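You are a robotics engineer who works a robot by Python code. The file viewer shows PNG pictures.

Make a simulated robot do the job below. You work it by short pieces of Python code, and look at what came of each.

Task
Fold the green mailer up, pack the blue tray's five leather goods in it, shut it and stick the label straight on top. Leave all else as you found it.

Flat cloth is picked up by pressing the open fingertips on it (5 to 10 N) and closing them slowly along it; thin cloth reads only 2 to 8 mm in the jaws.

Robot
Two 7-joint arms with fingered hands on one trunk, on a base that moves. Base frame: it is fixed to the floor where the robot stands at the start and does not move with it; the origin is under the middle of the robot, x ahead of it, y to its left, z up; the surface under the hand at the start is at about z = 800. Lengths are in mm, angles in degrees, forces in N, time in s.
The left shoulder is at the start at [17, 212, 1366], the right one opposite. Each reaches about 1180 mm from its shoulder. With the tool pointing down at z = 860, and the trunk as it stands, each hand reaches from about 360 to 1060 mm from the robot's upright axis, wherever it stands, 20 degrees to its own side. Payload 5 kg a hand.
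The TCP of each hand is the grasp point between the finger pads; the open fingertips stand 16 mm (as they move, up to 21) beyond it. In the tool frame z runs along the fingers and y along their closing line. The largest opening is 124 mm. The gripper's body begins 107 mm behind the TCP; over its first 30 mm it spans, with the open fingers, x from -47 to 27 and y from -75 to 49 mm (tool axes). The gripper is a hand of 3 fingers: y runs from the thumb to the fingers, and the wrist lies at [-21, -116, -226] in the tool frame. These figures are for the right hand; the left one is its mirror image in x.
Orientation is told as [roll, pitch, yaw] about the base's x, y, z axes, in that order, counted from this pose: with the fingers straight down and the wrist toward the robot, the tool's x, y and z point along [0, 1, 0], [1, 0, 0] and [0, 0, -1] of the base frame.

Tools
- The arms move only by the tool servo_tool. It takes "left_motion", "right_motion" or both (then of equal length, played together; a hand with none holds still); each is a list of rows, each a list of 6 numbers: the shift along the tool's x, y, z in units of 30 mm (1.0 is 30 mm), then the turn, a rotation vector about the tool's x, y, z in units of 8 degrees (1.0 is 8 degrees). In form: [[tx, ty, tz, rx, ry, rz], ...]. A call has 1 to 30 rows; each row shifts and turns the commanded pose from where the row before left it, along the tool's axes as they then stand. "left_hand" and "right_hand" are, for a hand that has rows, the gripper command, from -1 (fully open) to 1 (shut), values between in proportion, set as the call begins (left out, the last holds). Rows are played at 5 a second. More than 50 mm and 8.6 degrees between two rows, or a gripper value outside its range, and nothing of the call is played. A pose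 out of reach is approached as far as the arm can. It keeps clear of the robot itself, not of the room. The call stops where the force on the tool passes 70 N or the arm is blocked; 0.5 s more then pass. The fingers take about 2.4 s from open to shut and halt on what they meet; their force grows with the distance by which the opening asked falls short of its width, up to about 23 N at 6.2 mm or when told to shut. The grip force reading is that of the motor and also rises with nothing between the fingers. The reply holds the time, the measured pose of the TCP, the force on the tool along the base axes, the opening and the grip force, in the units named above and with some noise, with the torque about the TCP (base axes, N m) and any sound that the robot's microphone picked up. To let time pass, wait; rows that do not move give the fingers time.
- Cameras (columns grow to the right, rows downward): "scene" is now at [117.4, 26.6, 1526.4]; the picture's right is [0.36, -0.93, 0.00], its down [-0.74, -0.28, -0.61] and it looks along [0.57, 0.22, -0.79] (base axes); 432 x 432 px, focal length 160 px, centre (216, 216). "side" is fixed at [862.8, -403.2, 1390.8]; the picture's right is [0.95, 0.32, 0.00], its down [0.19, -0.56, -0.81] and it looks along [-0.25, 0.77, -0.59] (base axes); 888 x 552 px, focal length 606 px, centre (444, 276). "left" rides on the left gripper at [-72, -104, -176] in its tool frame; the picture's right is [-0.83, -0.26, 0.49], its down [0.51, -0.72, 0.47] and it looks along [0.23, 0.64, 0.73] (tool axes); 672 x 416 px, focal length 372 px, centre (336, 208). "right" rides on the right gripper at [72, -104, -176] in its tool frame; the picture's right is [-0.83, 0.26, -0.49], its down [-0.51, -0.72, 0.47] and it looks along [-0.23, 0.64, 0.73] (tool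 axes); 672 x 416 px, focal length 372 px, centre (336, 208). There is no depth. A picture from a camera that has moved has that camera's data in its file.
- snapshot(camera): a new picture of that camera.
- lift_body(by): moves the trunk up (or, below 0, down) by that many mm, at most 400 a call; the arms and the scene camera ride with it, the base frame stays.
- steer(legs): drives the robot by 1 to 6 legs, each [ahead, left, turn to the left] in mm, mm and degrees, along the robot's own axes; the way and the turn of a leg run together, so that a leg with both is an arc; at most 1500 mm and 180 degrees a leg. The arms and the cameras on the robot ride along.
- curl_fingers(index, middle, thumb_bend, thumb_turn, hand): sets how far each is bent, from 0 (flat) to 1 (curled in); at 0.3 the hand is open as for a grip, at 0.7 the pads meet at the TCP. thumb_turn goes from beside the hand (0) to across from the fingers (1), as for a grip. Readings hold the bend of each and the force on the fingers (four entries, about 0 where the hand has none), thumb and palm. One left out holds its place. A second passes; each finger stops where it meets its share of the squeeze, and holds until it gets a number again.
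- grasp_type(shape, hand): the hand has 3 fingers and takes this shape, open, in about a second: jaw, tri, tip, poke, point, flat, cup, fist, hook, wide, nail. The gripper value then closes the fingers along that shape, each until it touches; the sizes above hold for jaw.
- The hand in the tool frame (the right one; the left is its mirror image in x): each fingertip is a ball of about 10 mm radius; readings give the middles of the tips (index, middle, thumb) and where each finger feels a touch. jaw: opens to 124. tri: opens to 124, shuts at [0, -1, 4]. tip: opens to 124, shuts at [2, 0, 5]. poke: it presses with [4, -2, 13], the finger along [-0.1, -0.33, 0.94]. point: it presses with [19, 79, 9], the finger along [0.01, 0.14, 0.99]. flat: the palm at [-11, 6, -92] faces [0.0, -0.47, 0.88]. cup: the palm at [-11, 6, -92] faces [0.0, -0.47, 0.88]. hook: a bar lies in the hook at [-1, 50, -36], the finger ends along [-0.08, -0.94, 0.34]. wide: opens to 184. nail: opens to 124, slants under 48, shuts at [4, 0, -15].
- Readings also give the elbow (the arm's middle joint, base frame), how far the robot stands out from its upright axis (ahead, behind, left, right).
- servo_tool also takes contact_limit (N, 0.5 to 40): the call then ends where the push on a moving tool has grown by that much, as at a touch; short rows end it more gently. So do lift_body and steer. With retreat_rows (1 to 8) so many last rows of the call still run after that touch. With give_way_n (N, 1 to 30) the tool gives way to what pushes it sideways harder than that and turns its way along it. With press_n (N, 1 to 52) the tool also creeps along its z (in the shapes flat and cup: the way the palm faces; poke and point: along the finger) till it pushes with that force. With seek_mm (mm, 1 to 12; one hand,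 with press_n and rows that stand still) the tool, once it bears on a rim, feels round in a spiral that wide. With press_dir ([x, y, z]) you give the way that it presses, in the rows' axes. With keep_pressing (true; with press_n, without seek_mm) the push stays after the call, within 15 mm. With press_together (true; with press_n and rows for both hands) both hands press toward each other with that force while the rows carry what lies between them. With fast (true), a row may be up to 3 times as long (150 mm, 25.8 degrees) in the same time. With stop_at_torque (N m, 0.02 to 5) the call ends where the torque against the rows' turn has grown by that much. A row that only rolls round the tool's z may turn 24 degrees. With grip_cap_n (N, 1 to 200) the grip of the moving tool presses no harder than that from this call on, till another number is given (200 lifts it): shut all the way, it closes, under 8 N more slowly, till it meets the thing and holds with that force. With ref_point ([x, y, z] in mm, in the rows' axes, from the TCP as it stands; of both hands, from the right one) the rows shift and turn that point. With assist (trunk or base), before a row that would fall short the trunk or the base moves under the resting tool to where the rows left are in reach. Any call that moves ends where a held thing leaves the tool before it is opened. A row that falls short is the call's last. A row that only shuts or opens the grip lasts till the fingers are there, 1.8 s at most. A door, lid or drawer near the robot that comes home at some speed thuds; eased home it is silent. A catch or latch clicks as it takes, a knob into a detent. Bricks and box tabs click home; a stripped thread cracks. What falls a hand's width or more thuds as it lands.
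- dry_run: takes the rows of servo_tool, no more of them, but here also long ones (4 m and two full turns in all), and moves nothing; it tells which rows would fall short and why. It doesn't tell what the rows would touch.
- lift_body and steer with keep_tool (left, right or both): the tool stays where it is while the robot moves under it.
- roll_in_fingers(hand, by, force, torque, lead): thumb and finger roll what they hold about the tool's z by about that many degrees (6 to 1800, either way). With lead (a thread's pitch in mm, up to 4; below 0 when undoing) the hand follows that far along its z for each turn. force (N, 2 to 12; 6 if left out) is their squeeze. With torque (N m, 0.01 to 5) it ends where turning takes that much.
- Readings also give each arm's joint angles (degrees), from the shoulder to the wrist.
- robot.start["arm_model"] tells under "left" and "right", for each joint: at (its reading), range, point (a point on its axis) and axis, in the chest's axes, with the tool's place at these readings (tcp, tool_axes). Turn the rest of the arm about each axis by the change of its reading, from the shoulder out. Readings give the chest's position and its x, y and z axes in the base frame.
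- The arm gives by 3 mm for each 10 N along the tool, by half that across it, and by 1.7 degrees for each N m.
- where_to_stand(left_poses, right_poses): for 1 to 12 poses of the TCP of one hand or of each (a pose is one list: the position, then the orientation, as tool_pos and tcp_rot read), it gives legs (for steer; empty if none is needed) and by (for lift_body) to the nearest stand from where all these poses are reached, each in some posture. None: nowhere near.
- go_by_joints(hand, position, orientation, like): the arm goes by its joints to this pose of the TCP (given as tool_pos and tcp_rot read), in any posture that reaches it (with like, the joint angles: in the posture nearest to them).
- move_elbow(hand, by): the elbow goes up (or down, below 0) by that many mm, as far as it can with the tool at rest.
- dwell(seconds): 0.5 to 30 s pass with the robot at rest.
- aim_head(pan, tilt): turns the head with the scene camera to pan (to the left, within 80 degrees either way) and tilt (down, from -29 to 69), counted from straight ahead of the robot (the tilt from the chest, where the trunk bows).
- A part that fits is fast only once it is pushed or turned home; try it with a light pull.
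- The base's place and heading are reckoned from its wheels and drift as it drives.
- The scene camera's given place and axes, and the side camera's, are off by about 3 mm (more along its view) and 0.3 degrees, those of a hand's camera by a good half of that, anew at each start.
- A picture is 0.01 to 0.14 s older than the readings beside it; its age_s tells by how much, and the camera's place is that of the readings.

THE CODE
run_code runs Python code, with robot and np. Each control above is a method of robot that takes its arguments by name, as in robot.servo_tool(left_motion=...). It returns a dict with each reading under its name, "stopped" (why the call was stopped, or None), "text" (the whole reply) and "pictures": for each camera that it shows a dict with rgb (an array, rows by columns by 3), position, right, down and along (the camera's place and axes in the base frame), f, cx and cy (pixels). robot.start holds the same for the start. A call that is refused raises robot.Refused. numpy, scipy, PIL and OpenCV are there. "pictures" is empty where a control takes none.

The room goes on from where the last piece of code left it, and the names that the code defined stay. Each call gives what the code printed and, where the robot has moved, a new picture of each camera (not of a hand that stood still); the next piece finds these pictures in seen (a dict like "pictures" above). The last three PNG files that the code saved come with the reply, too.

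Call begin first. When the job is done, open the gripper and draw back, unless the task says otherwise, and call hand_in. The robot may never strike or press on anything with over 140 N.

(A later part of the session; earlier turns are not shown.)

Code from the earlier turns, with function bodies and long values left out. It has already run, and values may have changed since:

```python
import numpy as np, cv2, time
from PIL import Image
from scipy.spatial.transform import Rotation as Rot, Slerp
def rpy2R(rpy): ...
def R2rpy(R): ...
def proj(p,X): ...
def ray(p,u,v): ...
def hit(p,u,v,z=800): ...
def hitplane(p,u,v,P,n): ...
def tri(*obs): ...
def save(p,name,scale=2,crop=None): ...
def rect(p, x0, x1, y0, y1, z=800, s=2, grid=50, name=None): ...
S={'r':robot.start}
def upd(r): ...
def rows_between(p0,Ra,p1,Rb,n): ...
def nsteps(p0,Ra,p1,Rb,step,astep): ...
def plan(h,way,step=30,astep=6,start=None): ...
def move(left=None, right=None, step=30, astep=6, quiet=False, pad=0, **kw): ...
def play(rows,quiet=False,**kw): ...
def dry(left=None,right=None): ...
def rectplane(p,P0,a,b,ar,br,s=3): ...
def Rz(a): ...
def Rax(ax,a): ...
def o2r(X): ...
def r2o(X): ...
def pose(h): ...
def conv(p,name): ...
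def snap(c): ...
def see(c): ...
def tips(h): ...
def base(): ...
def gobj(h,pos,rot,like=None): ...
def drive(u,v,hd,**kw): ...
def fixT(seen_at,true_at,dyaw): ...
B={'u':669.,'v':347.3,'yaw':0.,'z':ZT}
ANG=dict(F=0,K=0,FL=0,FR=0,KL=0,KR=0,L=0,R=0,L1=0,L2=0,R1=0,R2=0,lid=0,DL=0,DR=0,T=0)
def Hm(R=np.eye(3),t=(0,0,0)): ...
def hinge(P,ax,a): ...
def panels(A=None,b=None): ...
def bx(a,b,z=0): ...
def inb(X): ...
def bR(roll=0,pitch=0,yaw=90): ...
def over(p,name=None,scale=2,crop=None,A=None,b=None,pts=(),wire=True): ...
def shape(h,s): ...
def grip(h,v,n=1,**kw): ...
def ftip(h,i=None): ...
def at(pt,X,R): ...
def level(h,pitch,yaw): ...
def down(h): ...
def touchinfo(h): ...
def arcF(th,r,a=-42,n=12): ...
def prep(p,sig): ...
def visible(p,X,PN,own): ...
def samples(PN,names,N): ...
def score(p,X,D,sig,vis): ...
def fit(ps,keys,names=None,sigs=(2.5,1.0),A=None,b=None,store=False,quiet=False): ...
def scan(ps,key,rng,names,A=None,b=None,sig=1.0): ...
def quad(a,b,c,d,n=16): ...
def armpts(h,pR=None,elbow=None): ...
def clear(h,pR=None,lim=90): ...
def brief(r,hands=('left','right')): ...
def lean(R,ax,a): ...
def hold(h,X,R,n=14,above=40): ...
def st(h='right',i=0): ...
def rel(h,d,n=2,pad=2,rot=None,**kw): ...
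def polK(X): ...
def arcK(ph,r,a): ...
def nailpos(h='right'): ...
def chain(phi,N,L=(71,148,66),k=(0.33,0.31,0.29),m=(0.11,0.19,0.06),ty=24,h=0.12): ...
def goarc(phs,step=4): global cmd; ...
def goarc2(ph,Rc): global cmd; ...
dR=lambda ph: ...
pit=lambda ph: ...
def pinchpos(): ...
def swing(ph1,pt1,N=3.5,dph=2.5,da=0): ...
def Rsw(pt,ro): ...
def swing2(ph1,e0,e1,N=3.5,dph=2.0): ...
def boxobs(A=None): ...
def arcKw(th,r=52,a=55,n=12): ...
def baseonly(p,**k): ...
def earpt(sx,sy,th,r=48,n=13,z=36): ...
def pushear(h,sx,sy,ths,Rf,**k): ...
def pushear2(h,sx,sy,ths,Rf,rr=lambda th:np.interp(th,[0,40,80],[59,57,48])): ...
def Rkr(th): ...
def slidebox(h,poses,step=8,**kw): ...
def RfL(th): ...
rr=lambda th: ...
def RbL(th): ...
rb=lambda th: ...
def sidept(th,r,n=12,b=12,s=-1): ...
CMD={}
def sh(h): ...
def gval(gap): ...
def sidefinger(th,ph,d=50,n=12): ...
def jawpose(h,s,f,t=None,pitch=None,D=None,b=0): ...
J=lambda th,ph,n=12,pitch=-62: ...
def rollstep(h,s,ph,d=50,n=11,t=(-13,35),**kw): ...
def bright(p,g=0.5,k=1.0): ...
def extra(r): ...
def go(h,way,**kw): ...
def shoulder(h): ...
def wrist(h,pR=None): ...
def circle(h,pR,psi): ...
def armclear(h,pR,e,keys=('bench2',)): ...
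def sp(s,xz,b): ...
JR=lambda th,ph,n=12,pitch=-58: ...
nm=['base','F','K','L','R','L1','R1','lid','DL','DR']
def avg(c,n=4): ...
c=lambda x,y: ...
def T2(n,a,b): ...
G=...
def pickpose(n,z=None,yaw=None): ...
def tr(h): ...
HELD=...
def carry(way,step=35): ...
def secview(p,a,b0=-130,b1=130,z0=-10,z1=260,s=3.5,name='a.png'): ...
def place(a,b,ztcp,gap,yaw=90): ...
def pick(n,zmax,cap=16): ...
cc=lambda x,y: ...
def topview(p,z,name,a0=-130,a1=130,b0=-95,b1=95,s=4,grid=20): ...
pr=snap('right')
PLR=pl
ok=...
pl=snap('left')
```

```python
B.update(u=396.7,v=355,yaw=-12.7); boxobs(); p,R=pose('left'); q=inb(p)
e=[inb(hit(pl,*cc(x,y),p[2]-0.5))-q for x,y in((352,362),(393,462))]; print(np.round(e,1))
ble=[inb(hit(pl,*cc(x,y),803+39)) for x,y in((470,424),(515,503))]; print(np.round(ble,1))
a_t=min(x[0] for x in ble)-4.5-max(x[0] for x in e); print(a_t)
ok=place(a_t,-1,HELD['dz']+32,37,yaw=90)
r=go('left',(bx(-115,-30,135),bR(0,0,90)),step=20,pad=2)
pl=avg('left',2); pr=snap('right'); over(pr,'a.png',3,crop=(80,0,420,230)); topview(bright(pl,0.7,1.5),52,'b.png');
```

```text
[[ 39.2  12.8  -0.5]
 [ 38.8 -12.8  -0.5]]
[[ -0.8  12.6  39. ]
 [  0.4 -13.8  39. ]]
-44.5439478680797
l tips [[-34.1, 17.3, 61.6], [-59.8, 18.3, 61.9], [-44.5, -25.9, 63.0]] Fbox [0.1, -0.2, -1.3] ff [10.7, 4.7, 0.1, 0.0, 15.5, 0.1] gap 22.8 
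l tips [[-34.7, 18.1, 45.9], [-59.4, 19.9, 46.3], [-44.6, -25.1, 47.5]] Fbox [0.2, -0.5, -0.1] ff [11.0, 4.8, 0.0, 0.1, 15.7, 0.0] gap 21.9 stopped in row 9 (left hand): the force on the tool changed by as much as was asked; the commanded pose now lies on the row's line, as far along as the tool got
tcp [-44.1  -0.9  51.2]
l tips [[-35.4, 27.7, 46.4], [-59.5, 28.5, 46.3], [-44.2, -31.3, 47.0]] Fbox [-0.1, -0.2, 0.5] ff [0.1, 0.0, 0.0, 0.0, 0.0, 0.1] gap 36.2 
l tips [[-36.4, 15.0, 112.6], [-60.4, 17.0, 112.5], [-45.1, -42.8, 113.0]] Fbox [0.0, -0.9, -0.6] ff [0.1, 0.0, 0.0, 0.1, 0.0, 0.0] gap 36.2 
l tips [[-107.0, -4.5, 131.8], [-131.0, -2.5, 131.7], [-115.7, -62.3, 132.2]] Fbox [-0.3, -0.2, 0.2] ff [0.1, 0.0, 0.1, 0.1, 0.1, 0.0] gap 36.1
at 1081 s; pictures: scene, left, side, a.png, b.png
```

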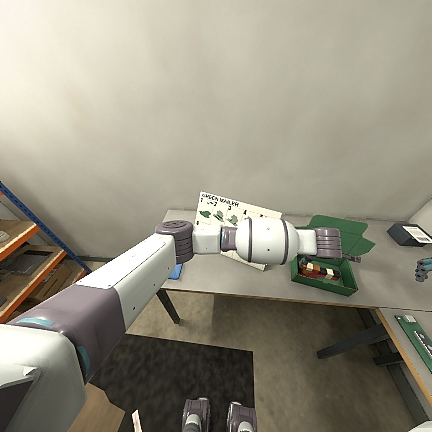

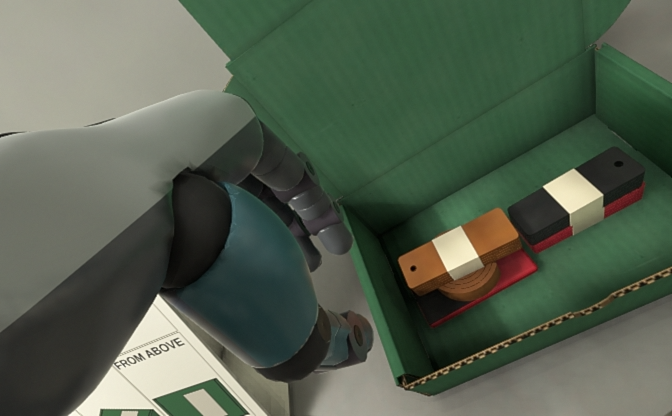

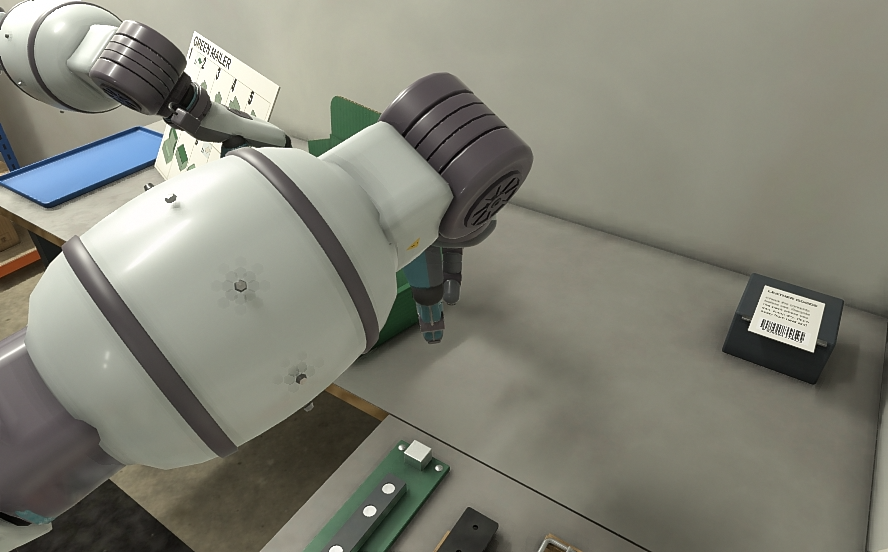

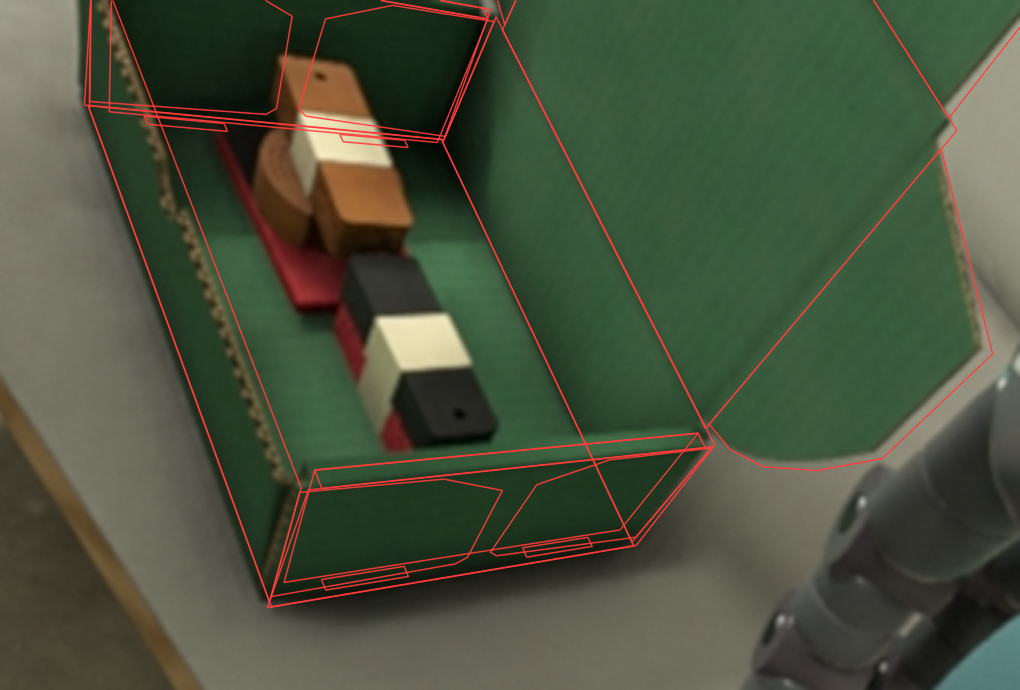

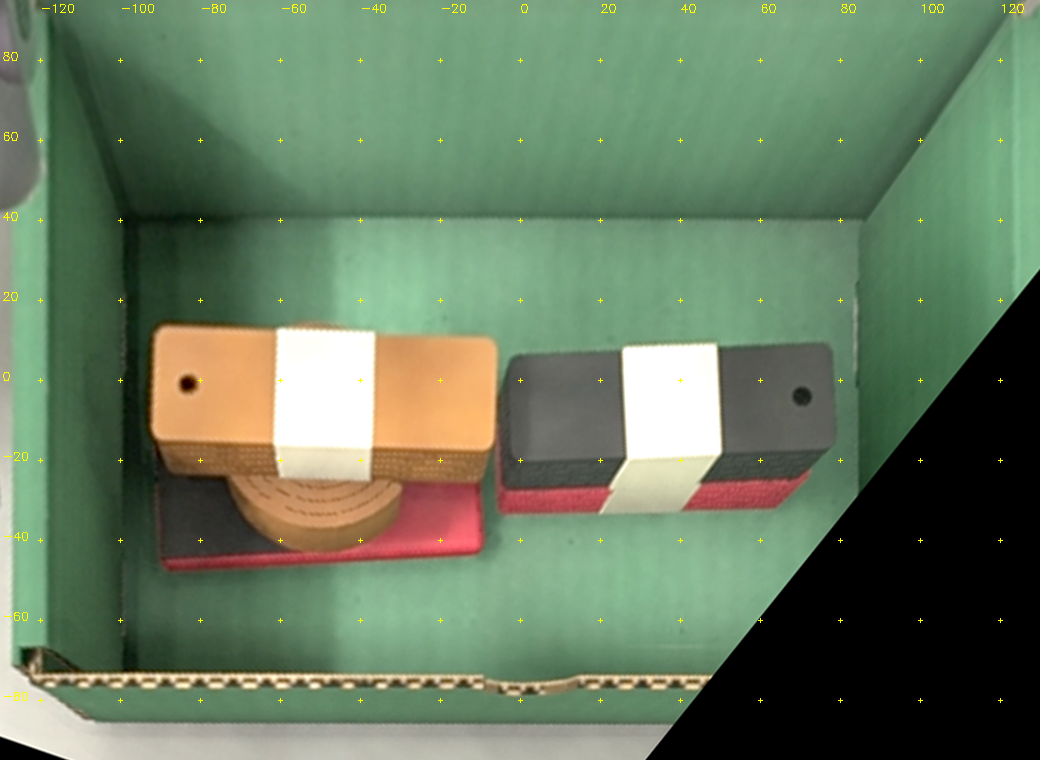

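```python
ok=carry([((180,270,935),(0,0,78))])
r=go('left',((-40,300,880),(0,-22,85)),step=30,pad=2,val=gval(20),show=False); brief(r,('left',))
pl=avg('left',3)
Image.fromarray(np.asarray(pl['rgb'])).save('a.png')
o=np.array([-255,503,800.]); ex=np.array([393,-160,0.]); ex/=np.linalg.norm(ex); ey=np.array([58,143,266.]); ey/=np.linalg.norm(ey)
xs=np.arange(150,440,0.25); ys=np.arange(170,-10,-0.25); X,Y=np.meshgrid(xs,ys); P=o+X[...,None]*ex+Y[...,None]*ey
uv=proj(pl,P).astype(np.float32)-0.5; Image.fromarray(cv2.remap(np.asarray(pl['rgb']),uv[...,0],uv[...,1],cv2.INTER_CUBIC)).save('b.png')
```

```text
[180. 271. 934.] [-302.  219. 1124.] [] 
t=1084.7 stopped=None
  left: pos=[-41.2, 303.1, 878.4] rot=[-0.3, -21.8, 85.0] F=[0.2, 0.2, 0.0] gap=19.4 ff=[0.0, 0.1, 0.0, 0.0, 0.0, 0.0] J=[66, 36, -102, 127, -12, -87, 97] elb=[-509, 135, 1126]
at 1085 s; pictures: scene, left, side, a.png, b.png
```

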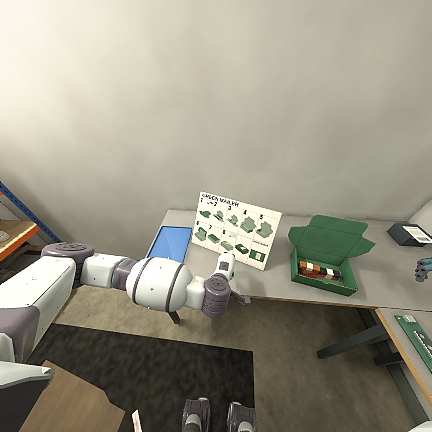

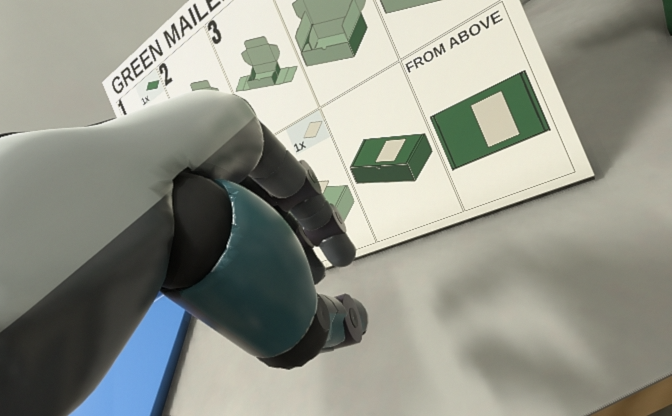

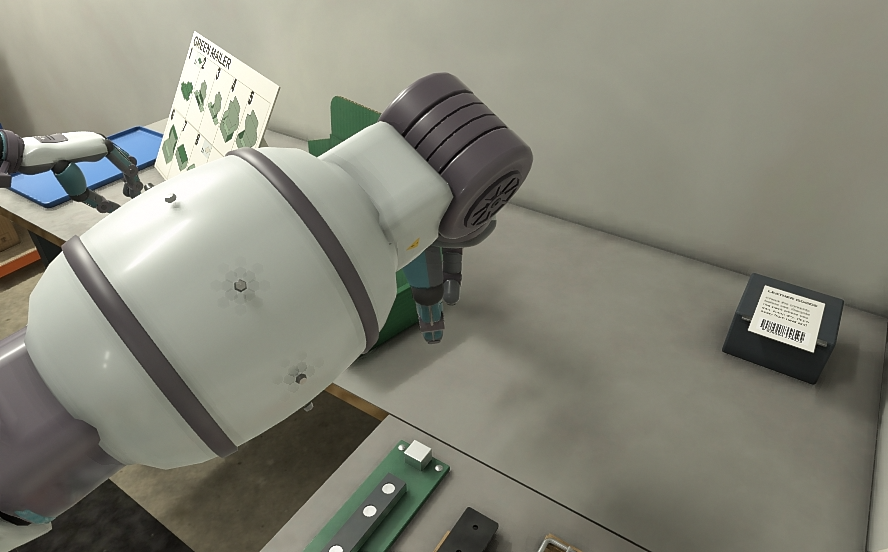

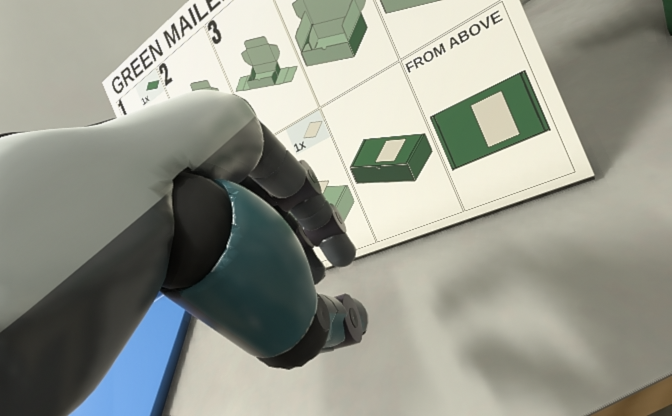

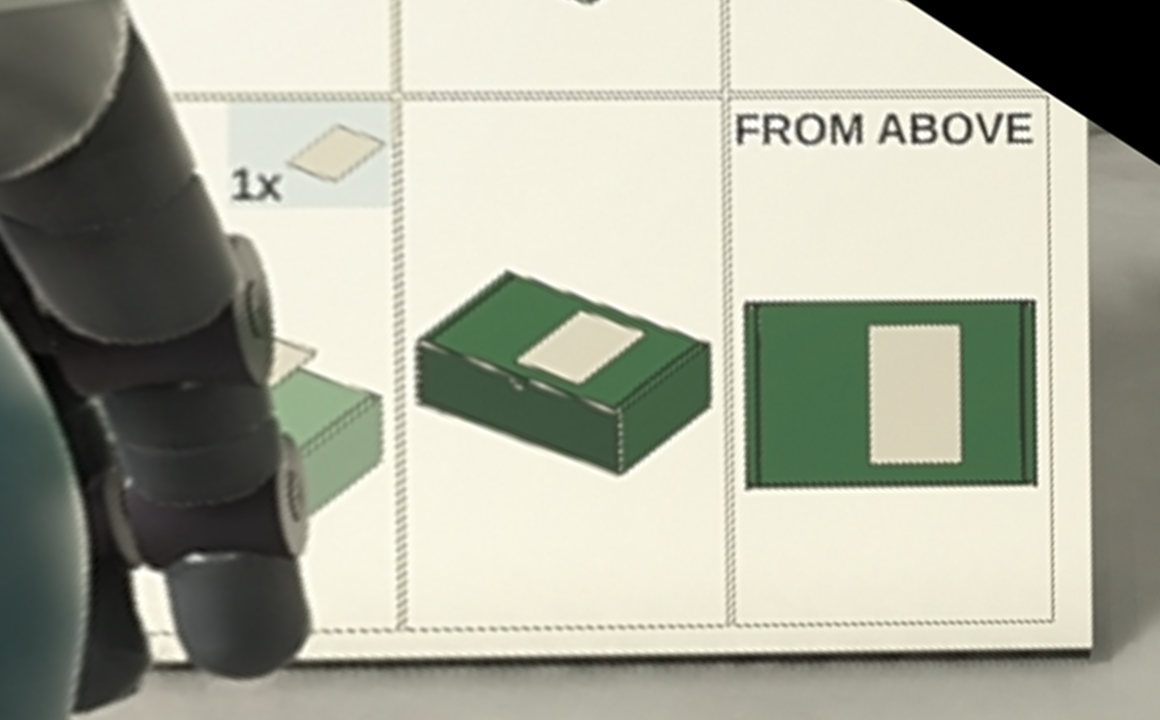

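```python
r=go('left',((30,190,940),(0,0,62)),step=30,pad=0,show=False); brief(r)
r=drive(120,-285,90,keep_tool='right')
if not clear('right',lim=50): r=drive(275,-290,80,keep_tool='right')
CMD.clear()
r=upd(robot.aim_head(pan=-8,tilt=42))
ps=snap('side'); pr=snap('right'); pl=snap('left')
A,b2=fit([pr],['u','v','yaw'],nm,sigs=(5,2,0.8)); A,b1=fit([pl],['u','v','yaw'],nm,sigs=(5,2,0.8)); A,b0=fit([ps],['u','v','yaw'],nm,sigs=(2,0.8)); print(B)
over(pr,'a.png',1.3,b=b2)
```

```text
t=1086.7 stopped=None
  left: pos=[34.0, 187.0, 940.8] rot=[0.1, 0.0, 62.2] F=[-0.1, 0.1, 0.3] gap=19.1 ff=[0.1, 0.0, 0.1, 0.0, 0.0, 0.1] J=[75, 31, -98, 136, 23, -84, 80] elb=[-471, 190, 1174]
  right: pos=[658.5, 231.8, 991.5] rot=[-0.2, -0.1, 120.1] F=[-0.7, 1.0, -0.7] gap=40.1 ff=[0.0, 0.0, 0.0, 0.1, 0.0, 0.1] J=[-13, 58, 40, 94, 87, -77, -47] elb=[581, -269, 1138]
t=1090.9 stopped=None
  left: pos=[194.7, 120.1, 942.1] rot=[0.0, 0.0, 62.2] F=[-0.3, 1.0, -0.8] gap=19.1 ff=[0.1, 0.0, 0.1, 0.1, 0.0, 0.0] J=[75, 31, -98, 136, 23, -84, 80] elb=[-309, 123, 1175]
  right: pos=[658.1, 234.3, 992.1] rot=[-0.2, -0.1, 120.0] F=[-0.0, 0.4, -0.3] gap=40.1 ff=[0.0, 0.1, 0.0, 0.0, 0.0, 0.0] J=[-4, 60, 22, 109, 78, -69, -25] elb=[744, -291, 1134]
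base (array([ 115.12143872, -282.1965457 ]), np.float64(89.5))
t=1096.3 stopped=None
  left: pos=[415.0, 94.6, 939.9] rot=[0.1, 0.0, 52.9] F=[0.5, 0.3, -0.2] gap=19.1 ff=[0.1, 0.0, 0.0, 0.0, 0.0, 0.0] J=[75, 31, -98, 136, 23, -84, 80] elb=[-82, 180, 1172]
  right: pos=[654.1, 237.4, 991.9] rot=[-0.1, -0.1, 120.4] F=[0.2, -0.3, -0.5] gap=40.1 ff=[0.0, 0.1, 0.0, 0.0, 0.0, 0.1] J=[26, 51, -13, 118, 62, -75, -8] elb=[862, -253, 1070]
base (array([ 271.81328157, -290.43283032]), np.float64(80.39999999999999))
fit ['right'] {'u': 387.7, 'v': 358.6, 'yaw': -12.2} 491
fit ['left'] {'u': 388.4, 'v': 358.6, 'yaw': -13.1} 155
fit ['side'] {'u': 397.1, 'v': 354.9, 'yaw': -13.7} 269
{'u': 396.7, 'v': 355, 'yaw': -12.7, 'z': 803}
at 1097 s; pictures: scene, right, left, side, a.png
```

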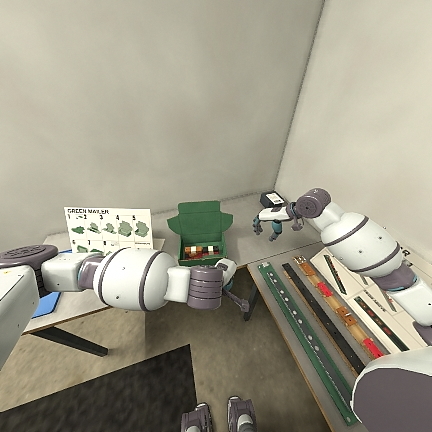

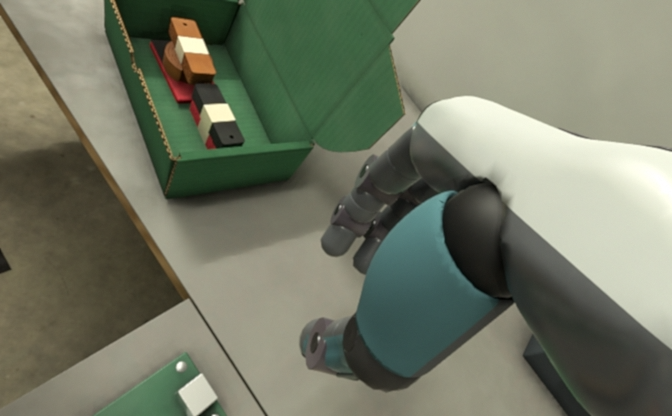

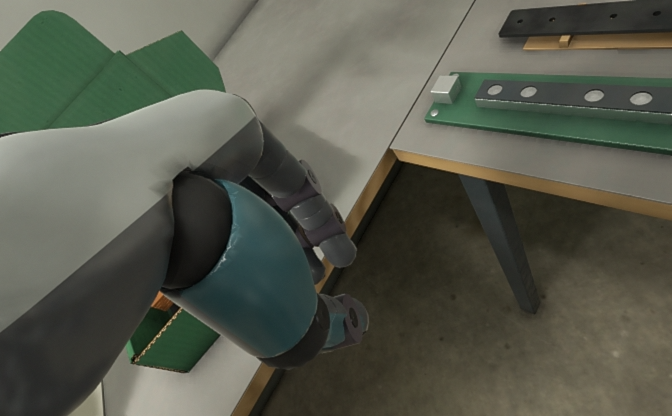

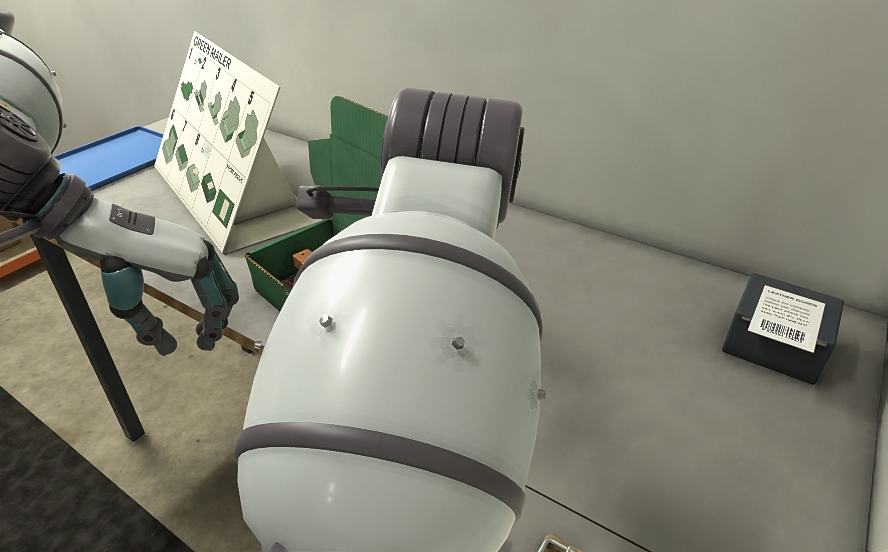

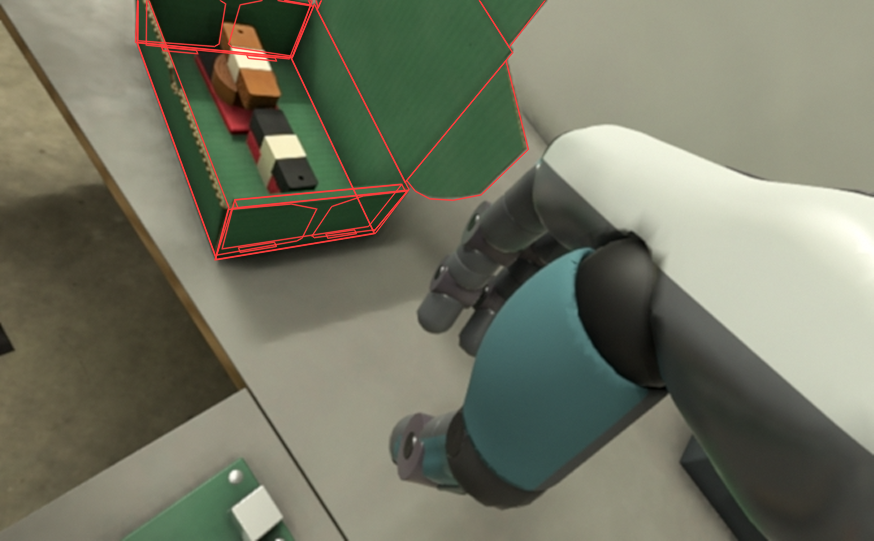

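```python
fixT((388,358.6),(396.9,355),-0.5); B.update(u=396.9,v=355,yaw=-12.8); boxobs()
RR=bR(0,0,180)
r=go('left',((330,130,950),(0,0,55)),step=30,pad=0,show=False)
r=go('right',[(bx(150,-60,150),bR(0,0,160)),(bx(114.5,-42,105),RR)],step=25,pad=2,val=gval(34)); brief(r,('right',))
r=go('right',(bx(114.5,-42,53),RR),step=8,pad=2,contact_limit=3)
if not r['stopped']:
    r=grip('right',1,6,grip_cap_n=200,quiet=True); sh('right')
    r=slidebox('right',[(540,362,-12)],step=10)
    r=grip('right',gval(34),4,quiet=True); p,R=pose('right'); CMD.clear()
    r=go('right',[(p+[0,0,55],R),(bx(215,-50,170),bR(0,0,165))],step=20,pad=1)
pr=snap('right'); pl=snap('left')
A,b2=fit([pr],['u','v','yaw'],nm,sigs=(5,2,0.8)); over(pr,'a.png',1.3,b=b2)
```

```text
r tips [[88.0, -51.9, 101.3], [88.6, -27.0, 100.4], [143.1, -43.5, 102.7]] Fbox [-0.1, 0.1, -0.6] ff [0.1, 0.0, 0.1, 0.0, 0.1, 0.1] gap 31.8 
t=1101.8 stopped=None
  right: pos=[499.8, 287.8, 909.2] rot=[0.0, 0.4, 167.2] F=[-0.1, 0.1, -0.6] gap=31.8 ff=[0.1, 0.0, 0.1, 0.0, 0.1, 0.1] J=[43, 35, -35, 100, 75, -82, -49] elb=[778, -113, 1038]
r tips [[87.1, -51.3, 47.5], [87.6, -26.4, 46.6], [142.1, -42.8, 48.3]] Fbox [-0.2, -0.2, -0.3] ff [0.0, 0.1, 0.0, 0.0, 0.0, 0.0] gap 31.8 
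r tips [[103.9, -48.8, 46.6], [104.0, -26.0, 47.1], [127.2, -42.0, 48.8]] Fbox [-0.2, -0.2, 0.0] ff [13.5, 8.0, 0.0, 0.1, 21.8, 0.0] gap 5.3 
t=1113.3 stopped=None
  right: pos=[642.9, 296.7, 855.7] rot=[0.0, -0.4, 168.0] F=[-0.8, 1.0, -0.2] gap=5.3 ff=[13.0, 9.0, 0.0, 0.0, 21.5, 0.0] J=[41, 40, -31, 87, 83, -82, -68] elb=[816, -144, 1054]
   near right ['knuck-box:71']
r tips [[186.7, -52.3, 162.9], [192.1, -28.3, 164.2], [241.7, -57.8, 166.0]] Fbox [0.6, -0.0, -1.1] ff [0.0, 0.0, 0.0, 0.0, 0.0, 0.1] gap 34.3 
fit ['right'] {'u': 538.5, 'v': 359.6, 'yaw': -9.6} 529
at 1118 s; pictures: scene, right, left, side, a.png
```

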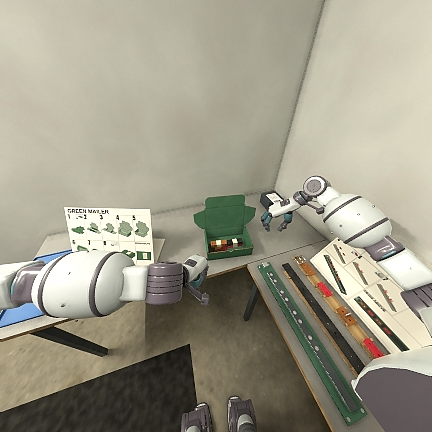

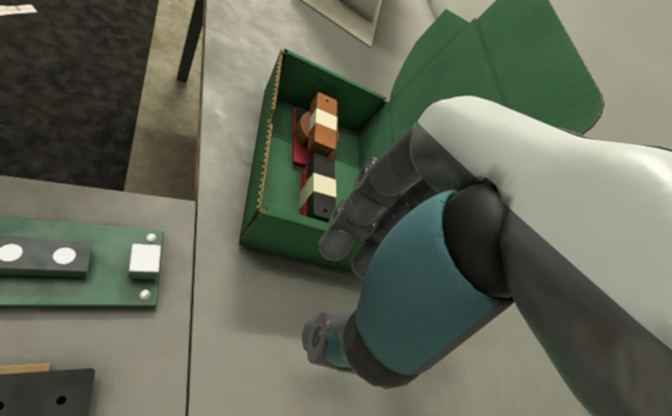

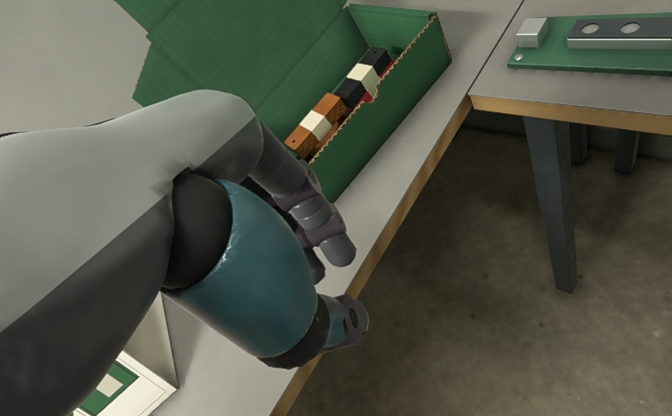

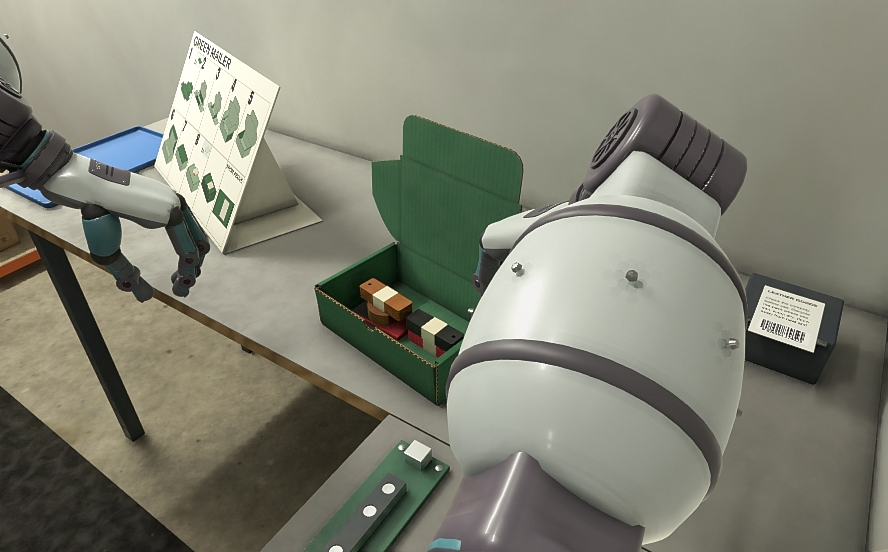

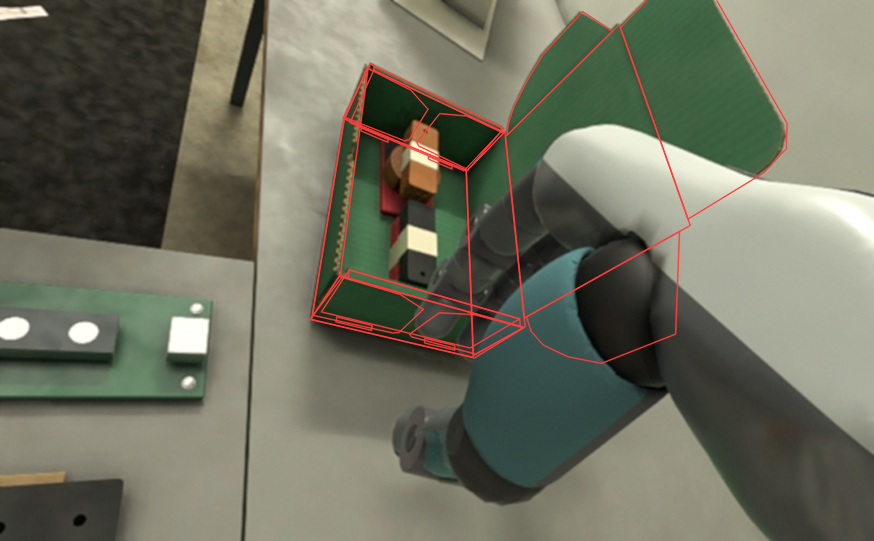

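```python
B.update(b2); boxobs()
print(B, ANG)
import inspect
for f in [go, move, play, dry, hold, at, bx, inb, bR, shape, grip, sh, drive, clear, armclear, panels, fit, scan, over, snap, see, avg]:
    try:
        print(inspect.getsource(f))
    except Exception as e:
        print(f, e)
```

```text
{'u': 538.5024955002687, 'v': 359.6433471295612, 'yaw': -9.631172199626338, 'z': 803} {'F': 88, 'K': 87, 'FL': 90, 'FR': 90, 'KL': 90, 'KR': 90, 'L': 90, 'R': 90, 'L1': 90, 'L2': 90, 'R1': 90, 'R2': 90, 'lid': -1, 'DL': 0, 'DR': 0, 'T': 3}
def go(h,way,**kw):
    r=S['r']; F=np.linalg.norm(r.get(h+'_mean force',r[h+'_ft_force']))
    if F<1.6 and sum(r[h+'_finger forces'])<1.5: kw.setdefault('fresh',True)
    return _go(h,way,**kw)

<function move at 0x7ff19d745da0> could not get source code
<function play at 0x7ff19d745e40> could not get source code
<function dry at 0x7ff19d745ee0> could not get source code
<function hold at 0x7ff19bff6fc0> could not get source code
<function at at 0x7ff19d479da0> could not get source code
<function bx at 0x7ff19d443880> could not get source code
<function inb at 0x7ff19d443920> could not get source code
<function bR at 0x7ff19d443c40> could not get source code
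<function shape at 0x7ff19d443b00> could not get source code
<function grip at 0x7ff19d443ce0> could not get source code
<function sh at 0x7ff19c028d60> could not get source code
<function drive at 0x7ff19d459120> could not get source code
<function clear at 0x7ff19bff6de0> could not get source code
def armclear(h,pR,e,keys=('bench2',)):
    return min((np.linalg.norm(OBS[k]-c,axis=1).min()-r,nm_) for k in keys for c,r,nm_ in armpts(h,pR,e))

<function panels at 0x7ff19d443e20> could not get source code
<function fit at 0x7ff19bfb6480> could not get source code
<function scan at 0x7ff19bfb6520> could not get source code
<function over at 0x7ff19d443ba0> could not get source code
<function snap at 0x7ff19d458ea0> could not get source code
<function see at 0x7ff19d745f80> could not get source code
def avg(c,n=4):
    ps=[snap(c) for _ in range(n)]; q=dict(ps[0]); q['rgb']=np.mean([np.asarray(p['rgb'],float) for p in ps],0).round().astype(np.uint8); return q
at 1118 s; pictures: none, as the robot has not moved
```

```python
brief(S['r']); print(base())
ANG['T']=0
ps={c:snap(c) for c in ('side','scene','left','right')}
over(ps['side'],'a.png',1.5); 
im=np.hstack([over(ps['left'],None,1.2),over(ps['right'],None,1.2)]); Image.fromarray(im).save('b.png')
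over(ps['scene'],'c.png',2.5)
```

```text
t=1117.7 stopped=None
  left: pos=[330.6, 130.8, 950.6] rot=[0.1, -0.1, 54.9] F=[0.1, -0.4, -0.3] gap=19.1 ff=[0.0, 0.0, 0.1, 0.1, 0.1, 0.0] J=[77, 45, -98, 140, 24, -77, 77] elb=[-185, 147, 1212]
  right: pos=[739.4, 267.7, 971.7] rot=[-0.1, 0.1, 153.2] F=[0.6, -0.2, -1.1] gap=34.3 ff=[0.0, 0.0, 0.0, 0.0, 0.0, 0.1] J=[39, 52, -21, 95, 87, -82, -54] elb=[877, -196, 1109]
(array([ 275.05389757, -292.99420962]), np.float64(79.89999999999999))
at 1118 s; pictures: a.png, b.png, c.png
```

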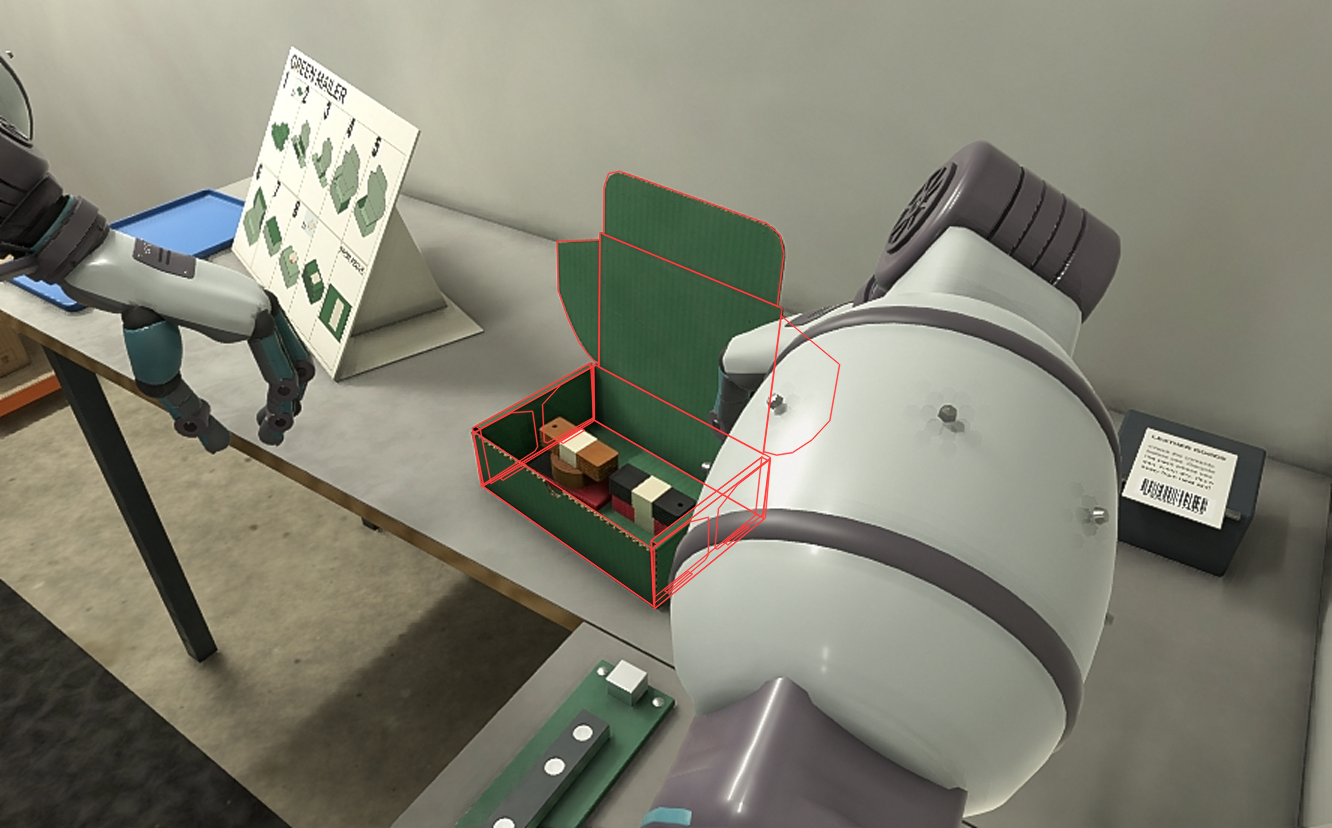

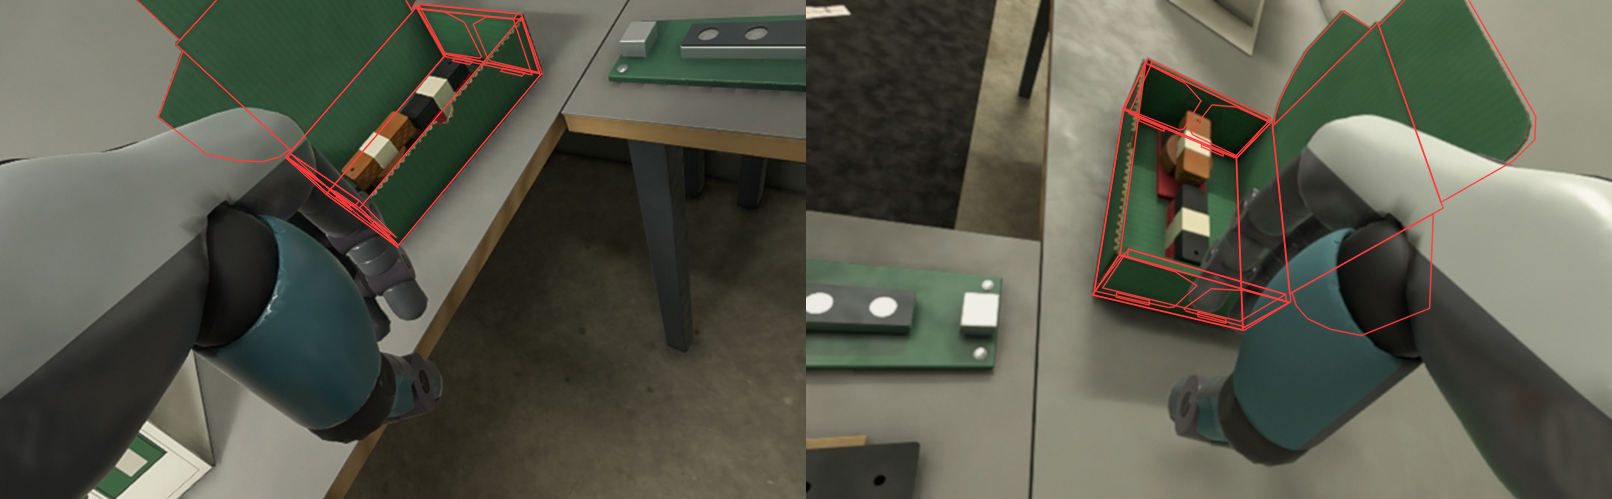

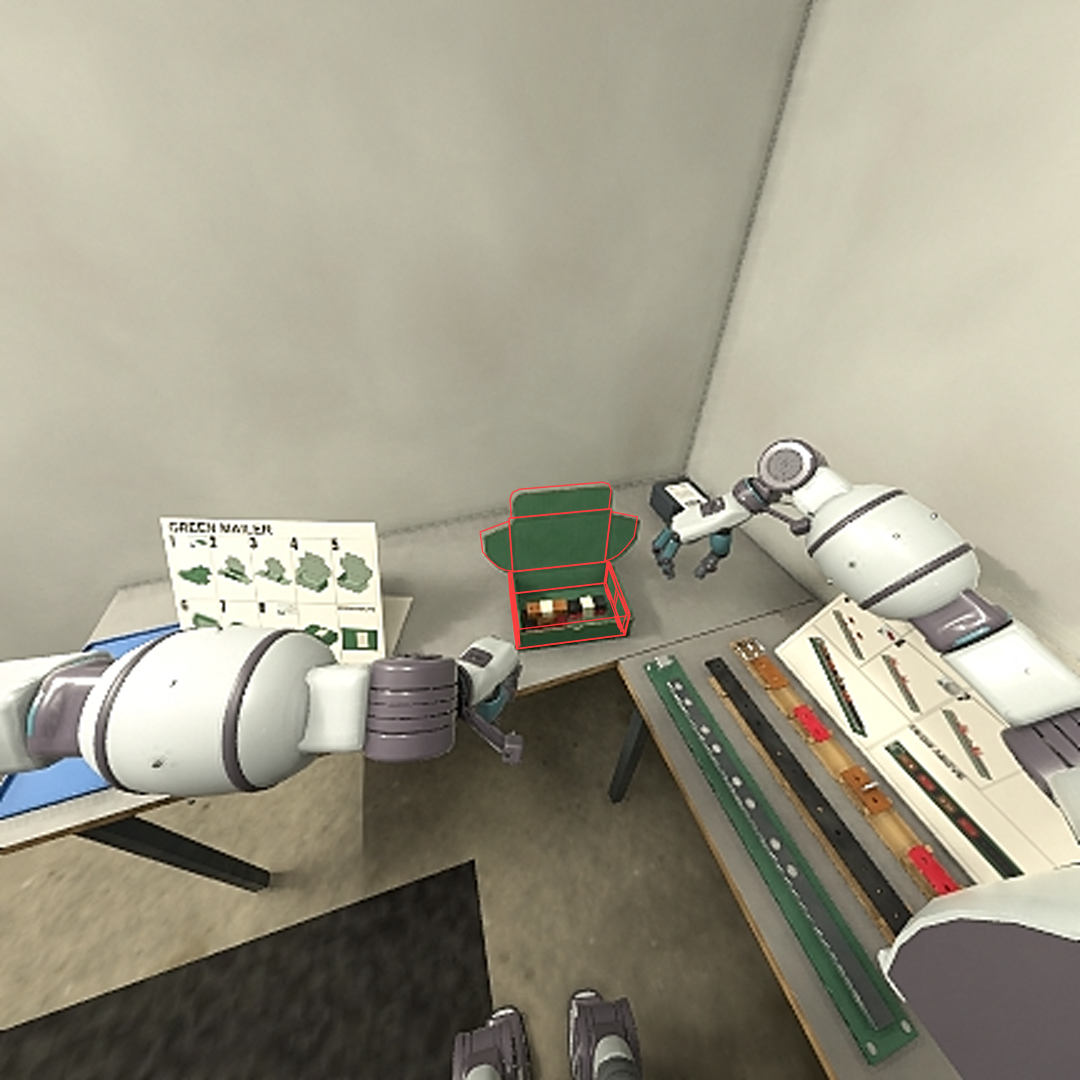

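```python
open('lib10.py','w').write('''
def lidframe(A=None):
    P=panels(A)['lid']; ea=(P[1]-P[0])/np.linalg.norm(P[1]-P[0]); es=(P[3]-P[0])/np.linalg.norm(P[3]-P[0])
    return (P[0]+P[1])/2,ea,es,np.cross(ea,es)   # origin, a, s, inner normal (forward when upright)
def flappose(s,th,thh=None,r=42,sl=98,tilt=45,n=0,back=0,A=None):
    # s=+1 right flap/right hand; th flap angle; thh hand angle
    O,ea,es,en=lidframe(A); thh=th if thh is None else thh
    rad=lambda t:s*ea*np.cos(np.radians(t))+en*np.sin(np.radians(t))
    nin=lambda t:-s*ea*np.sin(np.radians(t))+en*np.cos(np.radians(t))
    X=O+s*107.7*ea+sl*es+r*rad(th)+n*nin(th)
    y=-nin(thh); z=-rad(thh)*np.sin(np.radians(tilt))-es*np.cos(np.radians(tilt))
    R=np.stack([np.cross(y,z),y,z],1)
    return at([0,0,5+back],X,R)
def wallpose(h,z=62,b=-44):
    s=1 if h=='right' else -1
    return at([-3*s,0,5],bx(s*115.3,b,z),bR(0,0,180 if s>0 else 0))
''')
exec(open('lib10.py').read())
O,ea,es,en=lidframe(); print(inb(O),es@Rz(B['yaw']),en@Rz(B['yaw']))
dry(left=[wallpose('left',150),wallpose('left')])
dry(right=[flappose(1,0,back=70),flappose(1,0)]+[flappose(1,t) for t in (20,40,60,75)]+[flappose(1,125,75)])
for t in (0,40,75): 
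    p,R=flappose(1,t); print(inb(p).round(),R2rpy(Rz(-B['yaw'])@R).round(),inb(p+R@[-21,-116,-226]).round())
```

```text
[-6.50131056e-14  7.94158529e+01  7.09026970e+01] [7.16852468e-17 6.97564737e-02 9.97564050e-01] [ 2.19947767e-16 -9.97564050e-01  6.97564737e-02]
every row is in reach
left fingertips at the last pose, as now bent (base frame): [[521.0, 190.0, 865.0], [530.0, 211.0, 865.0], [487.0, 215.0, 866.0]]
every row is in reach
right fingertips at the last pose, as now bent (base frame): [[758.0, 212.0, 979.0], [754.0, 193.0, 963.0], [702.0, 214.0, 976.0]]
[153.  86. 172.] [45.  4. 90.] [328. -19. 325.]
[143.  57. 174.] [42.  3. 50.] [ 202. -133.  333.]
[119.  43. 175.] [41.  1. 15.] [  53. -146.  334.]
at 1118 s; pictures: scene, side
```

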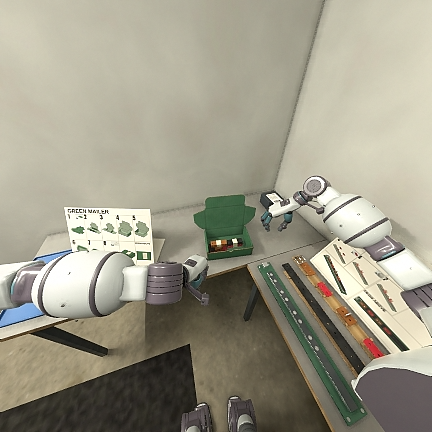

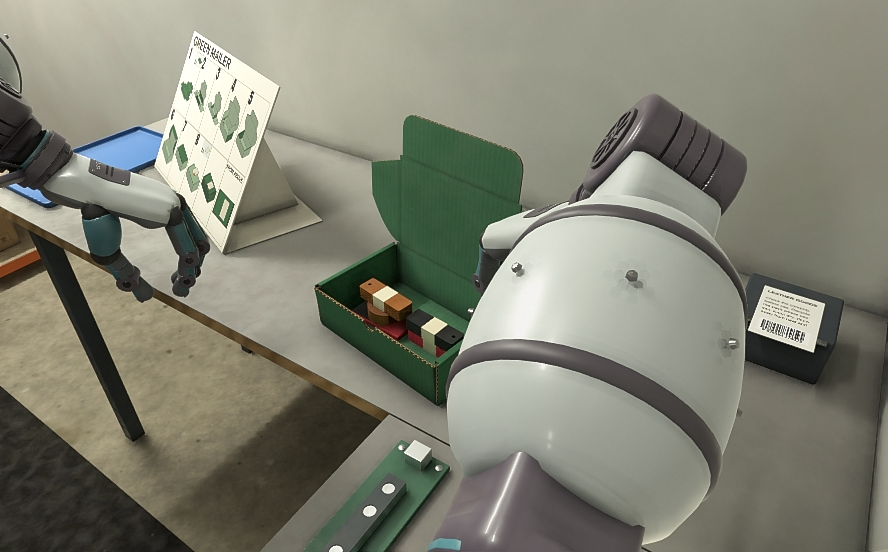

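```python
CMD.clear()
w=wallpose('left',150)
go('left',[( (pose('left')[0]+w[0])/2+[0,0,15],Slerp([0,1],Rot.from_matrix([pose('left')[1],w[1]]))(0.5).as_matrix()),w],step=25,astep=5,val=gval(30))
brief(S['r'],('left',))
w=flappose(1,0,back=70)
go('right',[(bx(240,-20,210),bR(20,0,130)),w],step=20,astep=5,val=gval(34))
brief(S['r'],('right',))
ps={c:snap(c) for c in ('side','scene','left','right')}
over(ps['side'],'a.png',1.5); 
im=np.hstack([over(ps['left'],None,1.2),over(ps['right'],None,1.2)]); Image.fromarray(im).save('b.png')
```

```text
l tips [[-91.2, -55.1, 150.0], [-90.5, -33.3, 150.4], [-142.8, -48.4, 150.5]] Fbox [-0.1, 0.3, 0.0] ff [0.0, 0.1, 0.1, 0.0, 0.0, 0.0] gap 28.7 
t=1121.3 stopped=None
  left: pos=[415.6, 331.6, 958.0] rot=[-0.3, -0.1, -9.5] F=[-0.1, 0.3, 0.0] gap=28.7 ff=[0.0, 0.1, 0.1, 0.0, 0.0, 0.0] J=[92, 34, -100, 95, 104, -45, -39] elb=[-98, 213, 1293]
r tips [[191.4, 117.5, 221.2], [209.6, 117.3, 204.6], [199.9, 62.8, 221.2]] Fbox [0.2, 0.5, 0.2] ff [0.1, 0.0, 0.0, 0.0, 0.0, 0.0] gap 34.3 
t=1125.3 stopped=None
  right: pos=[752.4, 415.5, 1024.1] rot=[45.0, 4.2, 80.6] F=[0.3, 0.5, 0.2] gap=34.3 ff=[0.1, 0.0, 0.0, 0.0, 0.0, 0.0] J=[44, 43, -14, 80, 81, -66, 18] elb=[836, -144, 1082]
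at 1125 s; pictures: scene, right, left, side, a.png, b.png
```

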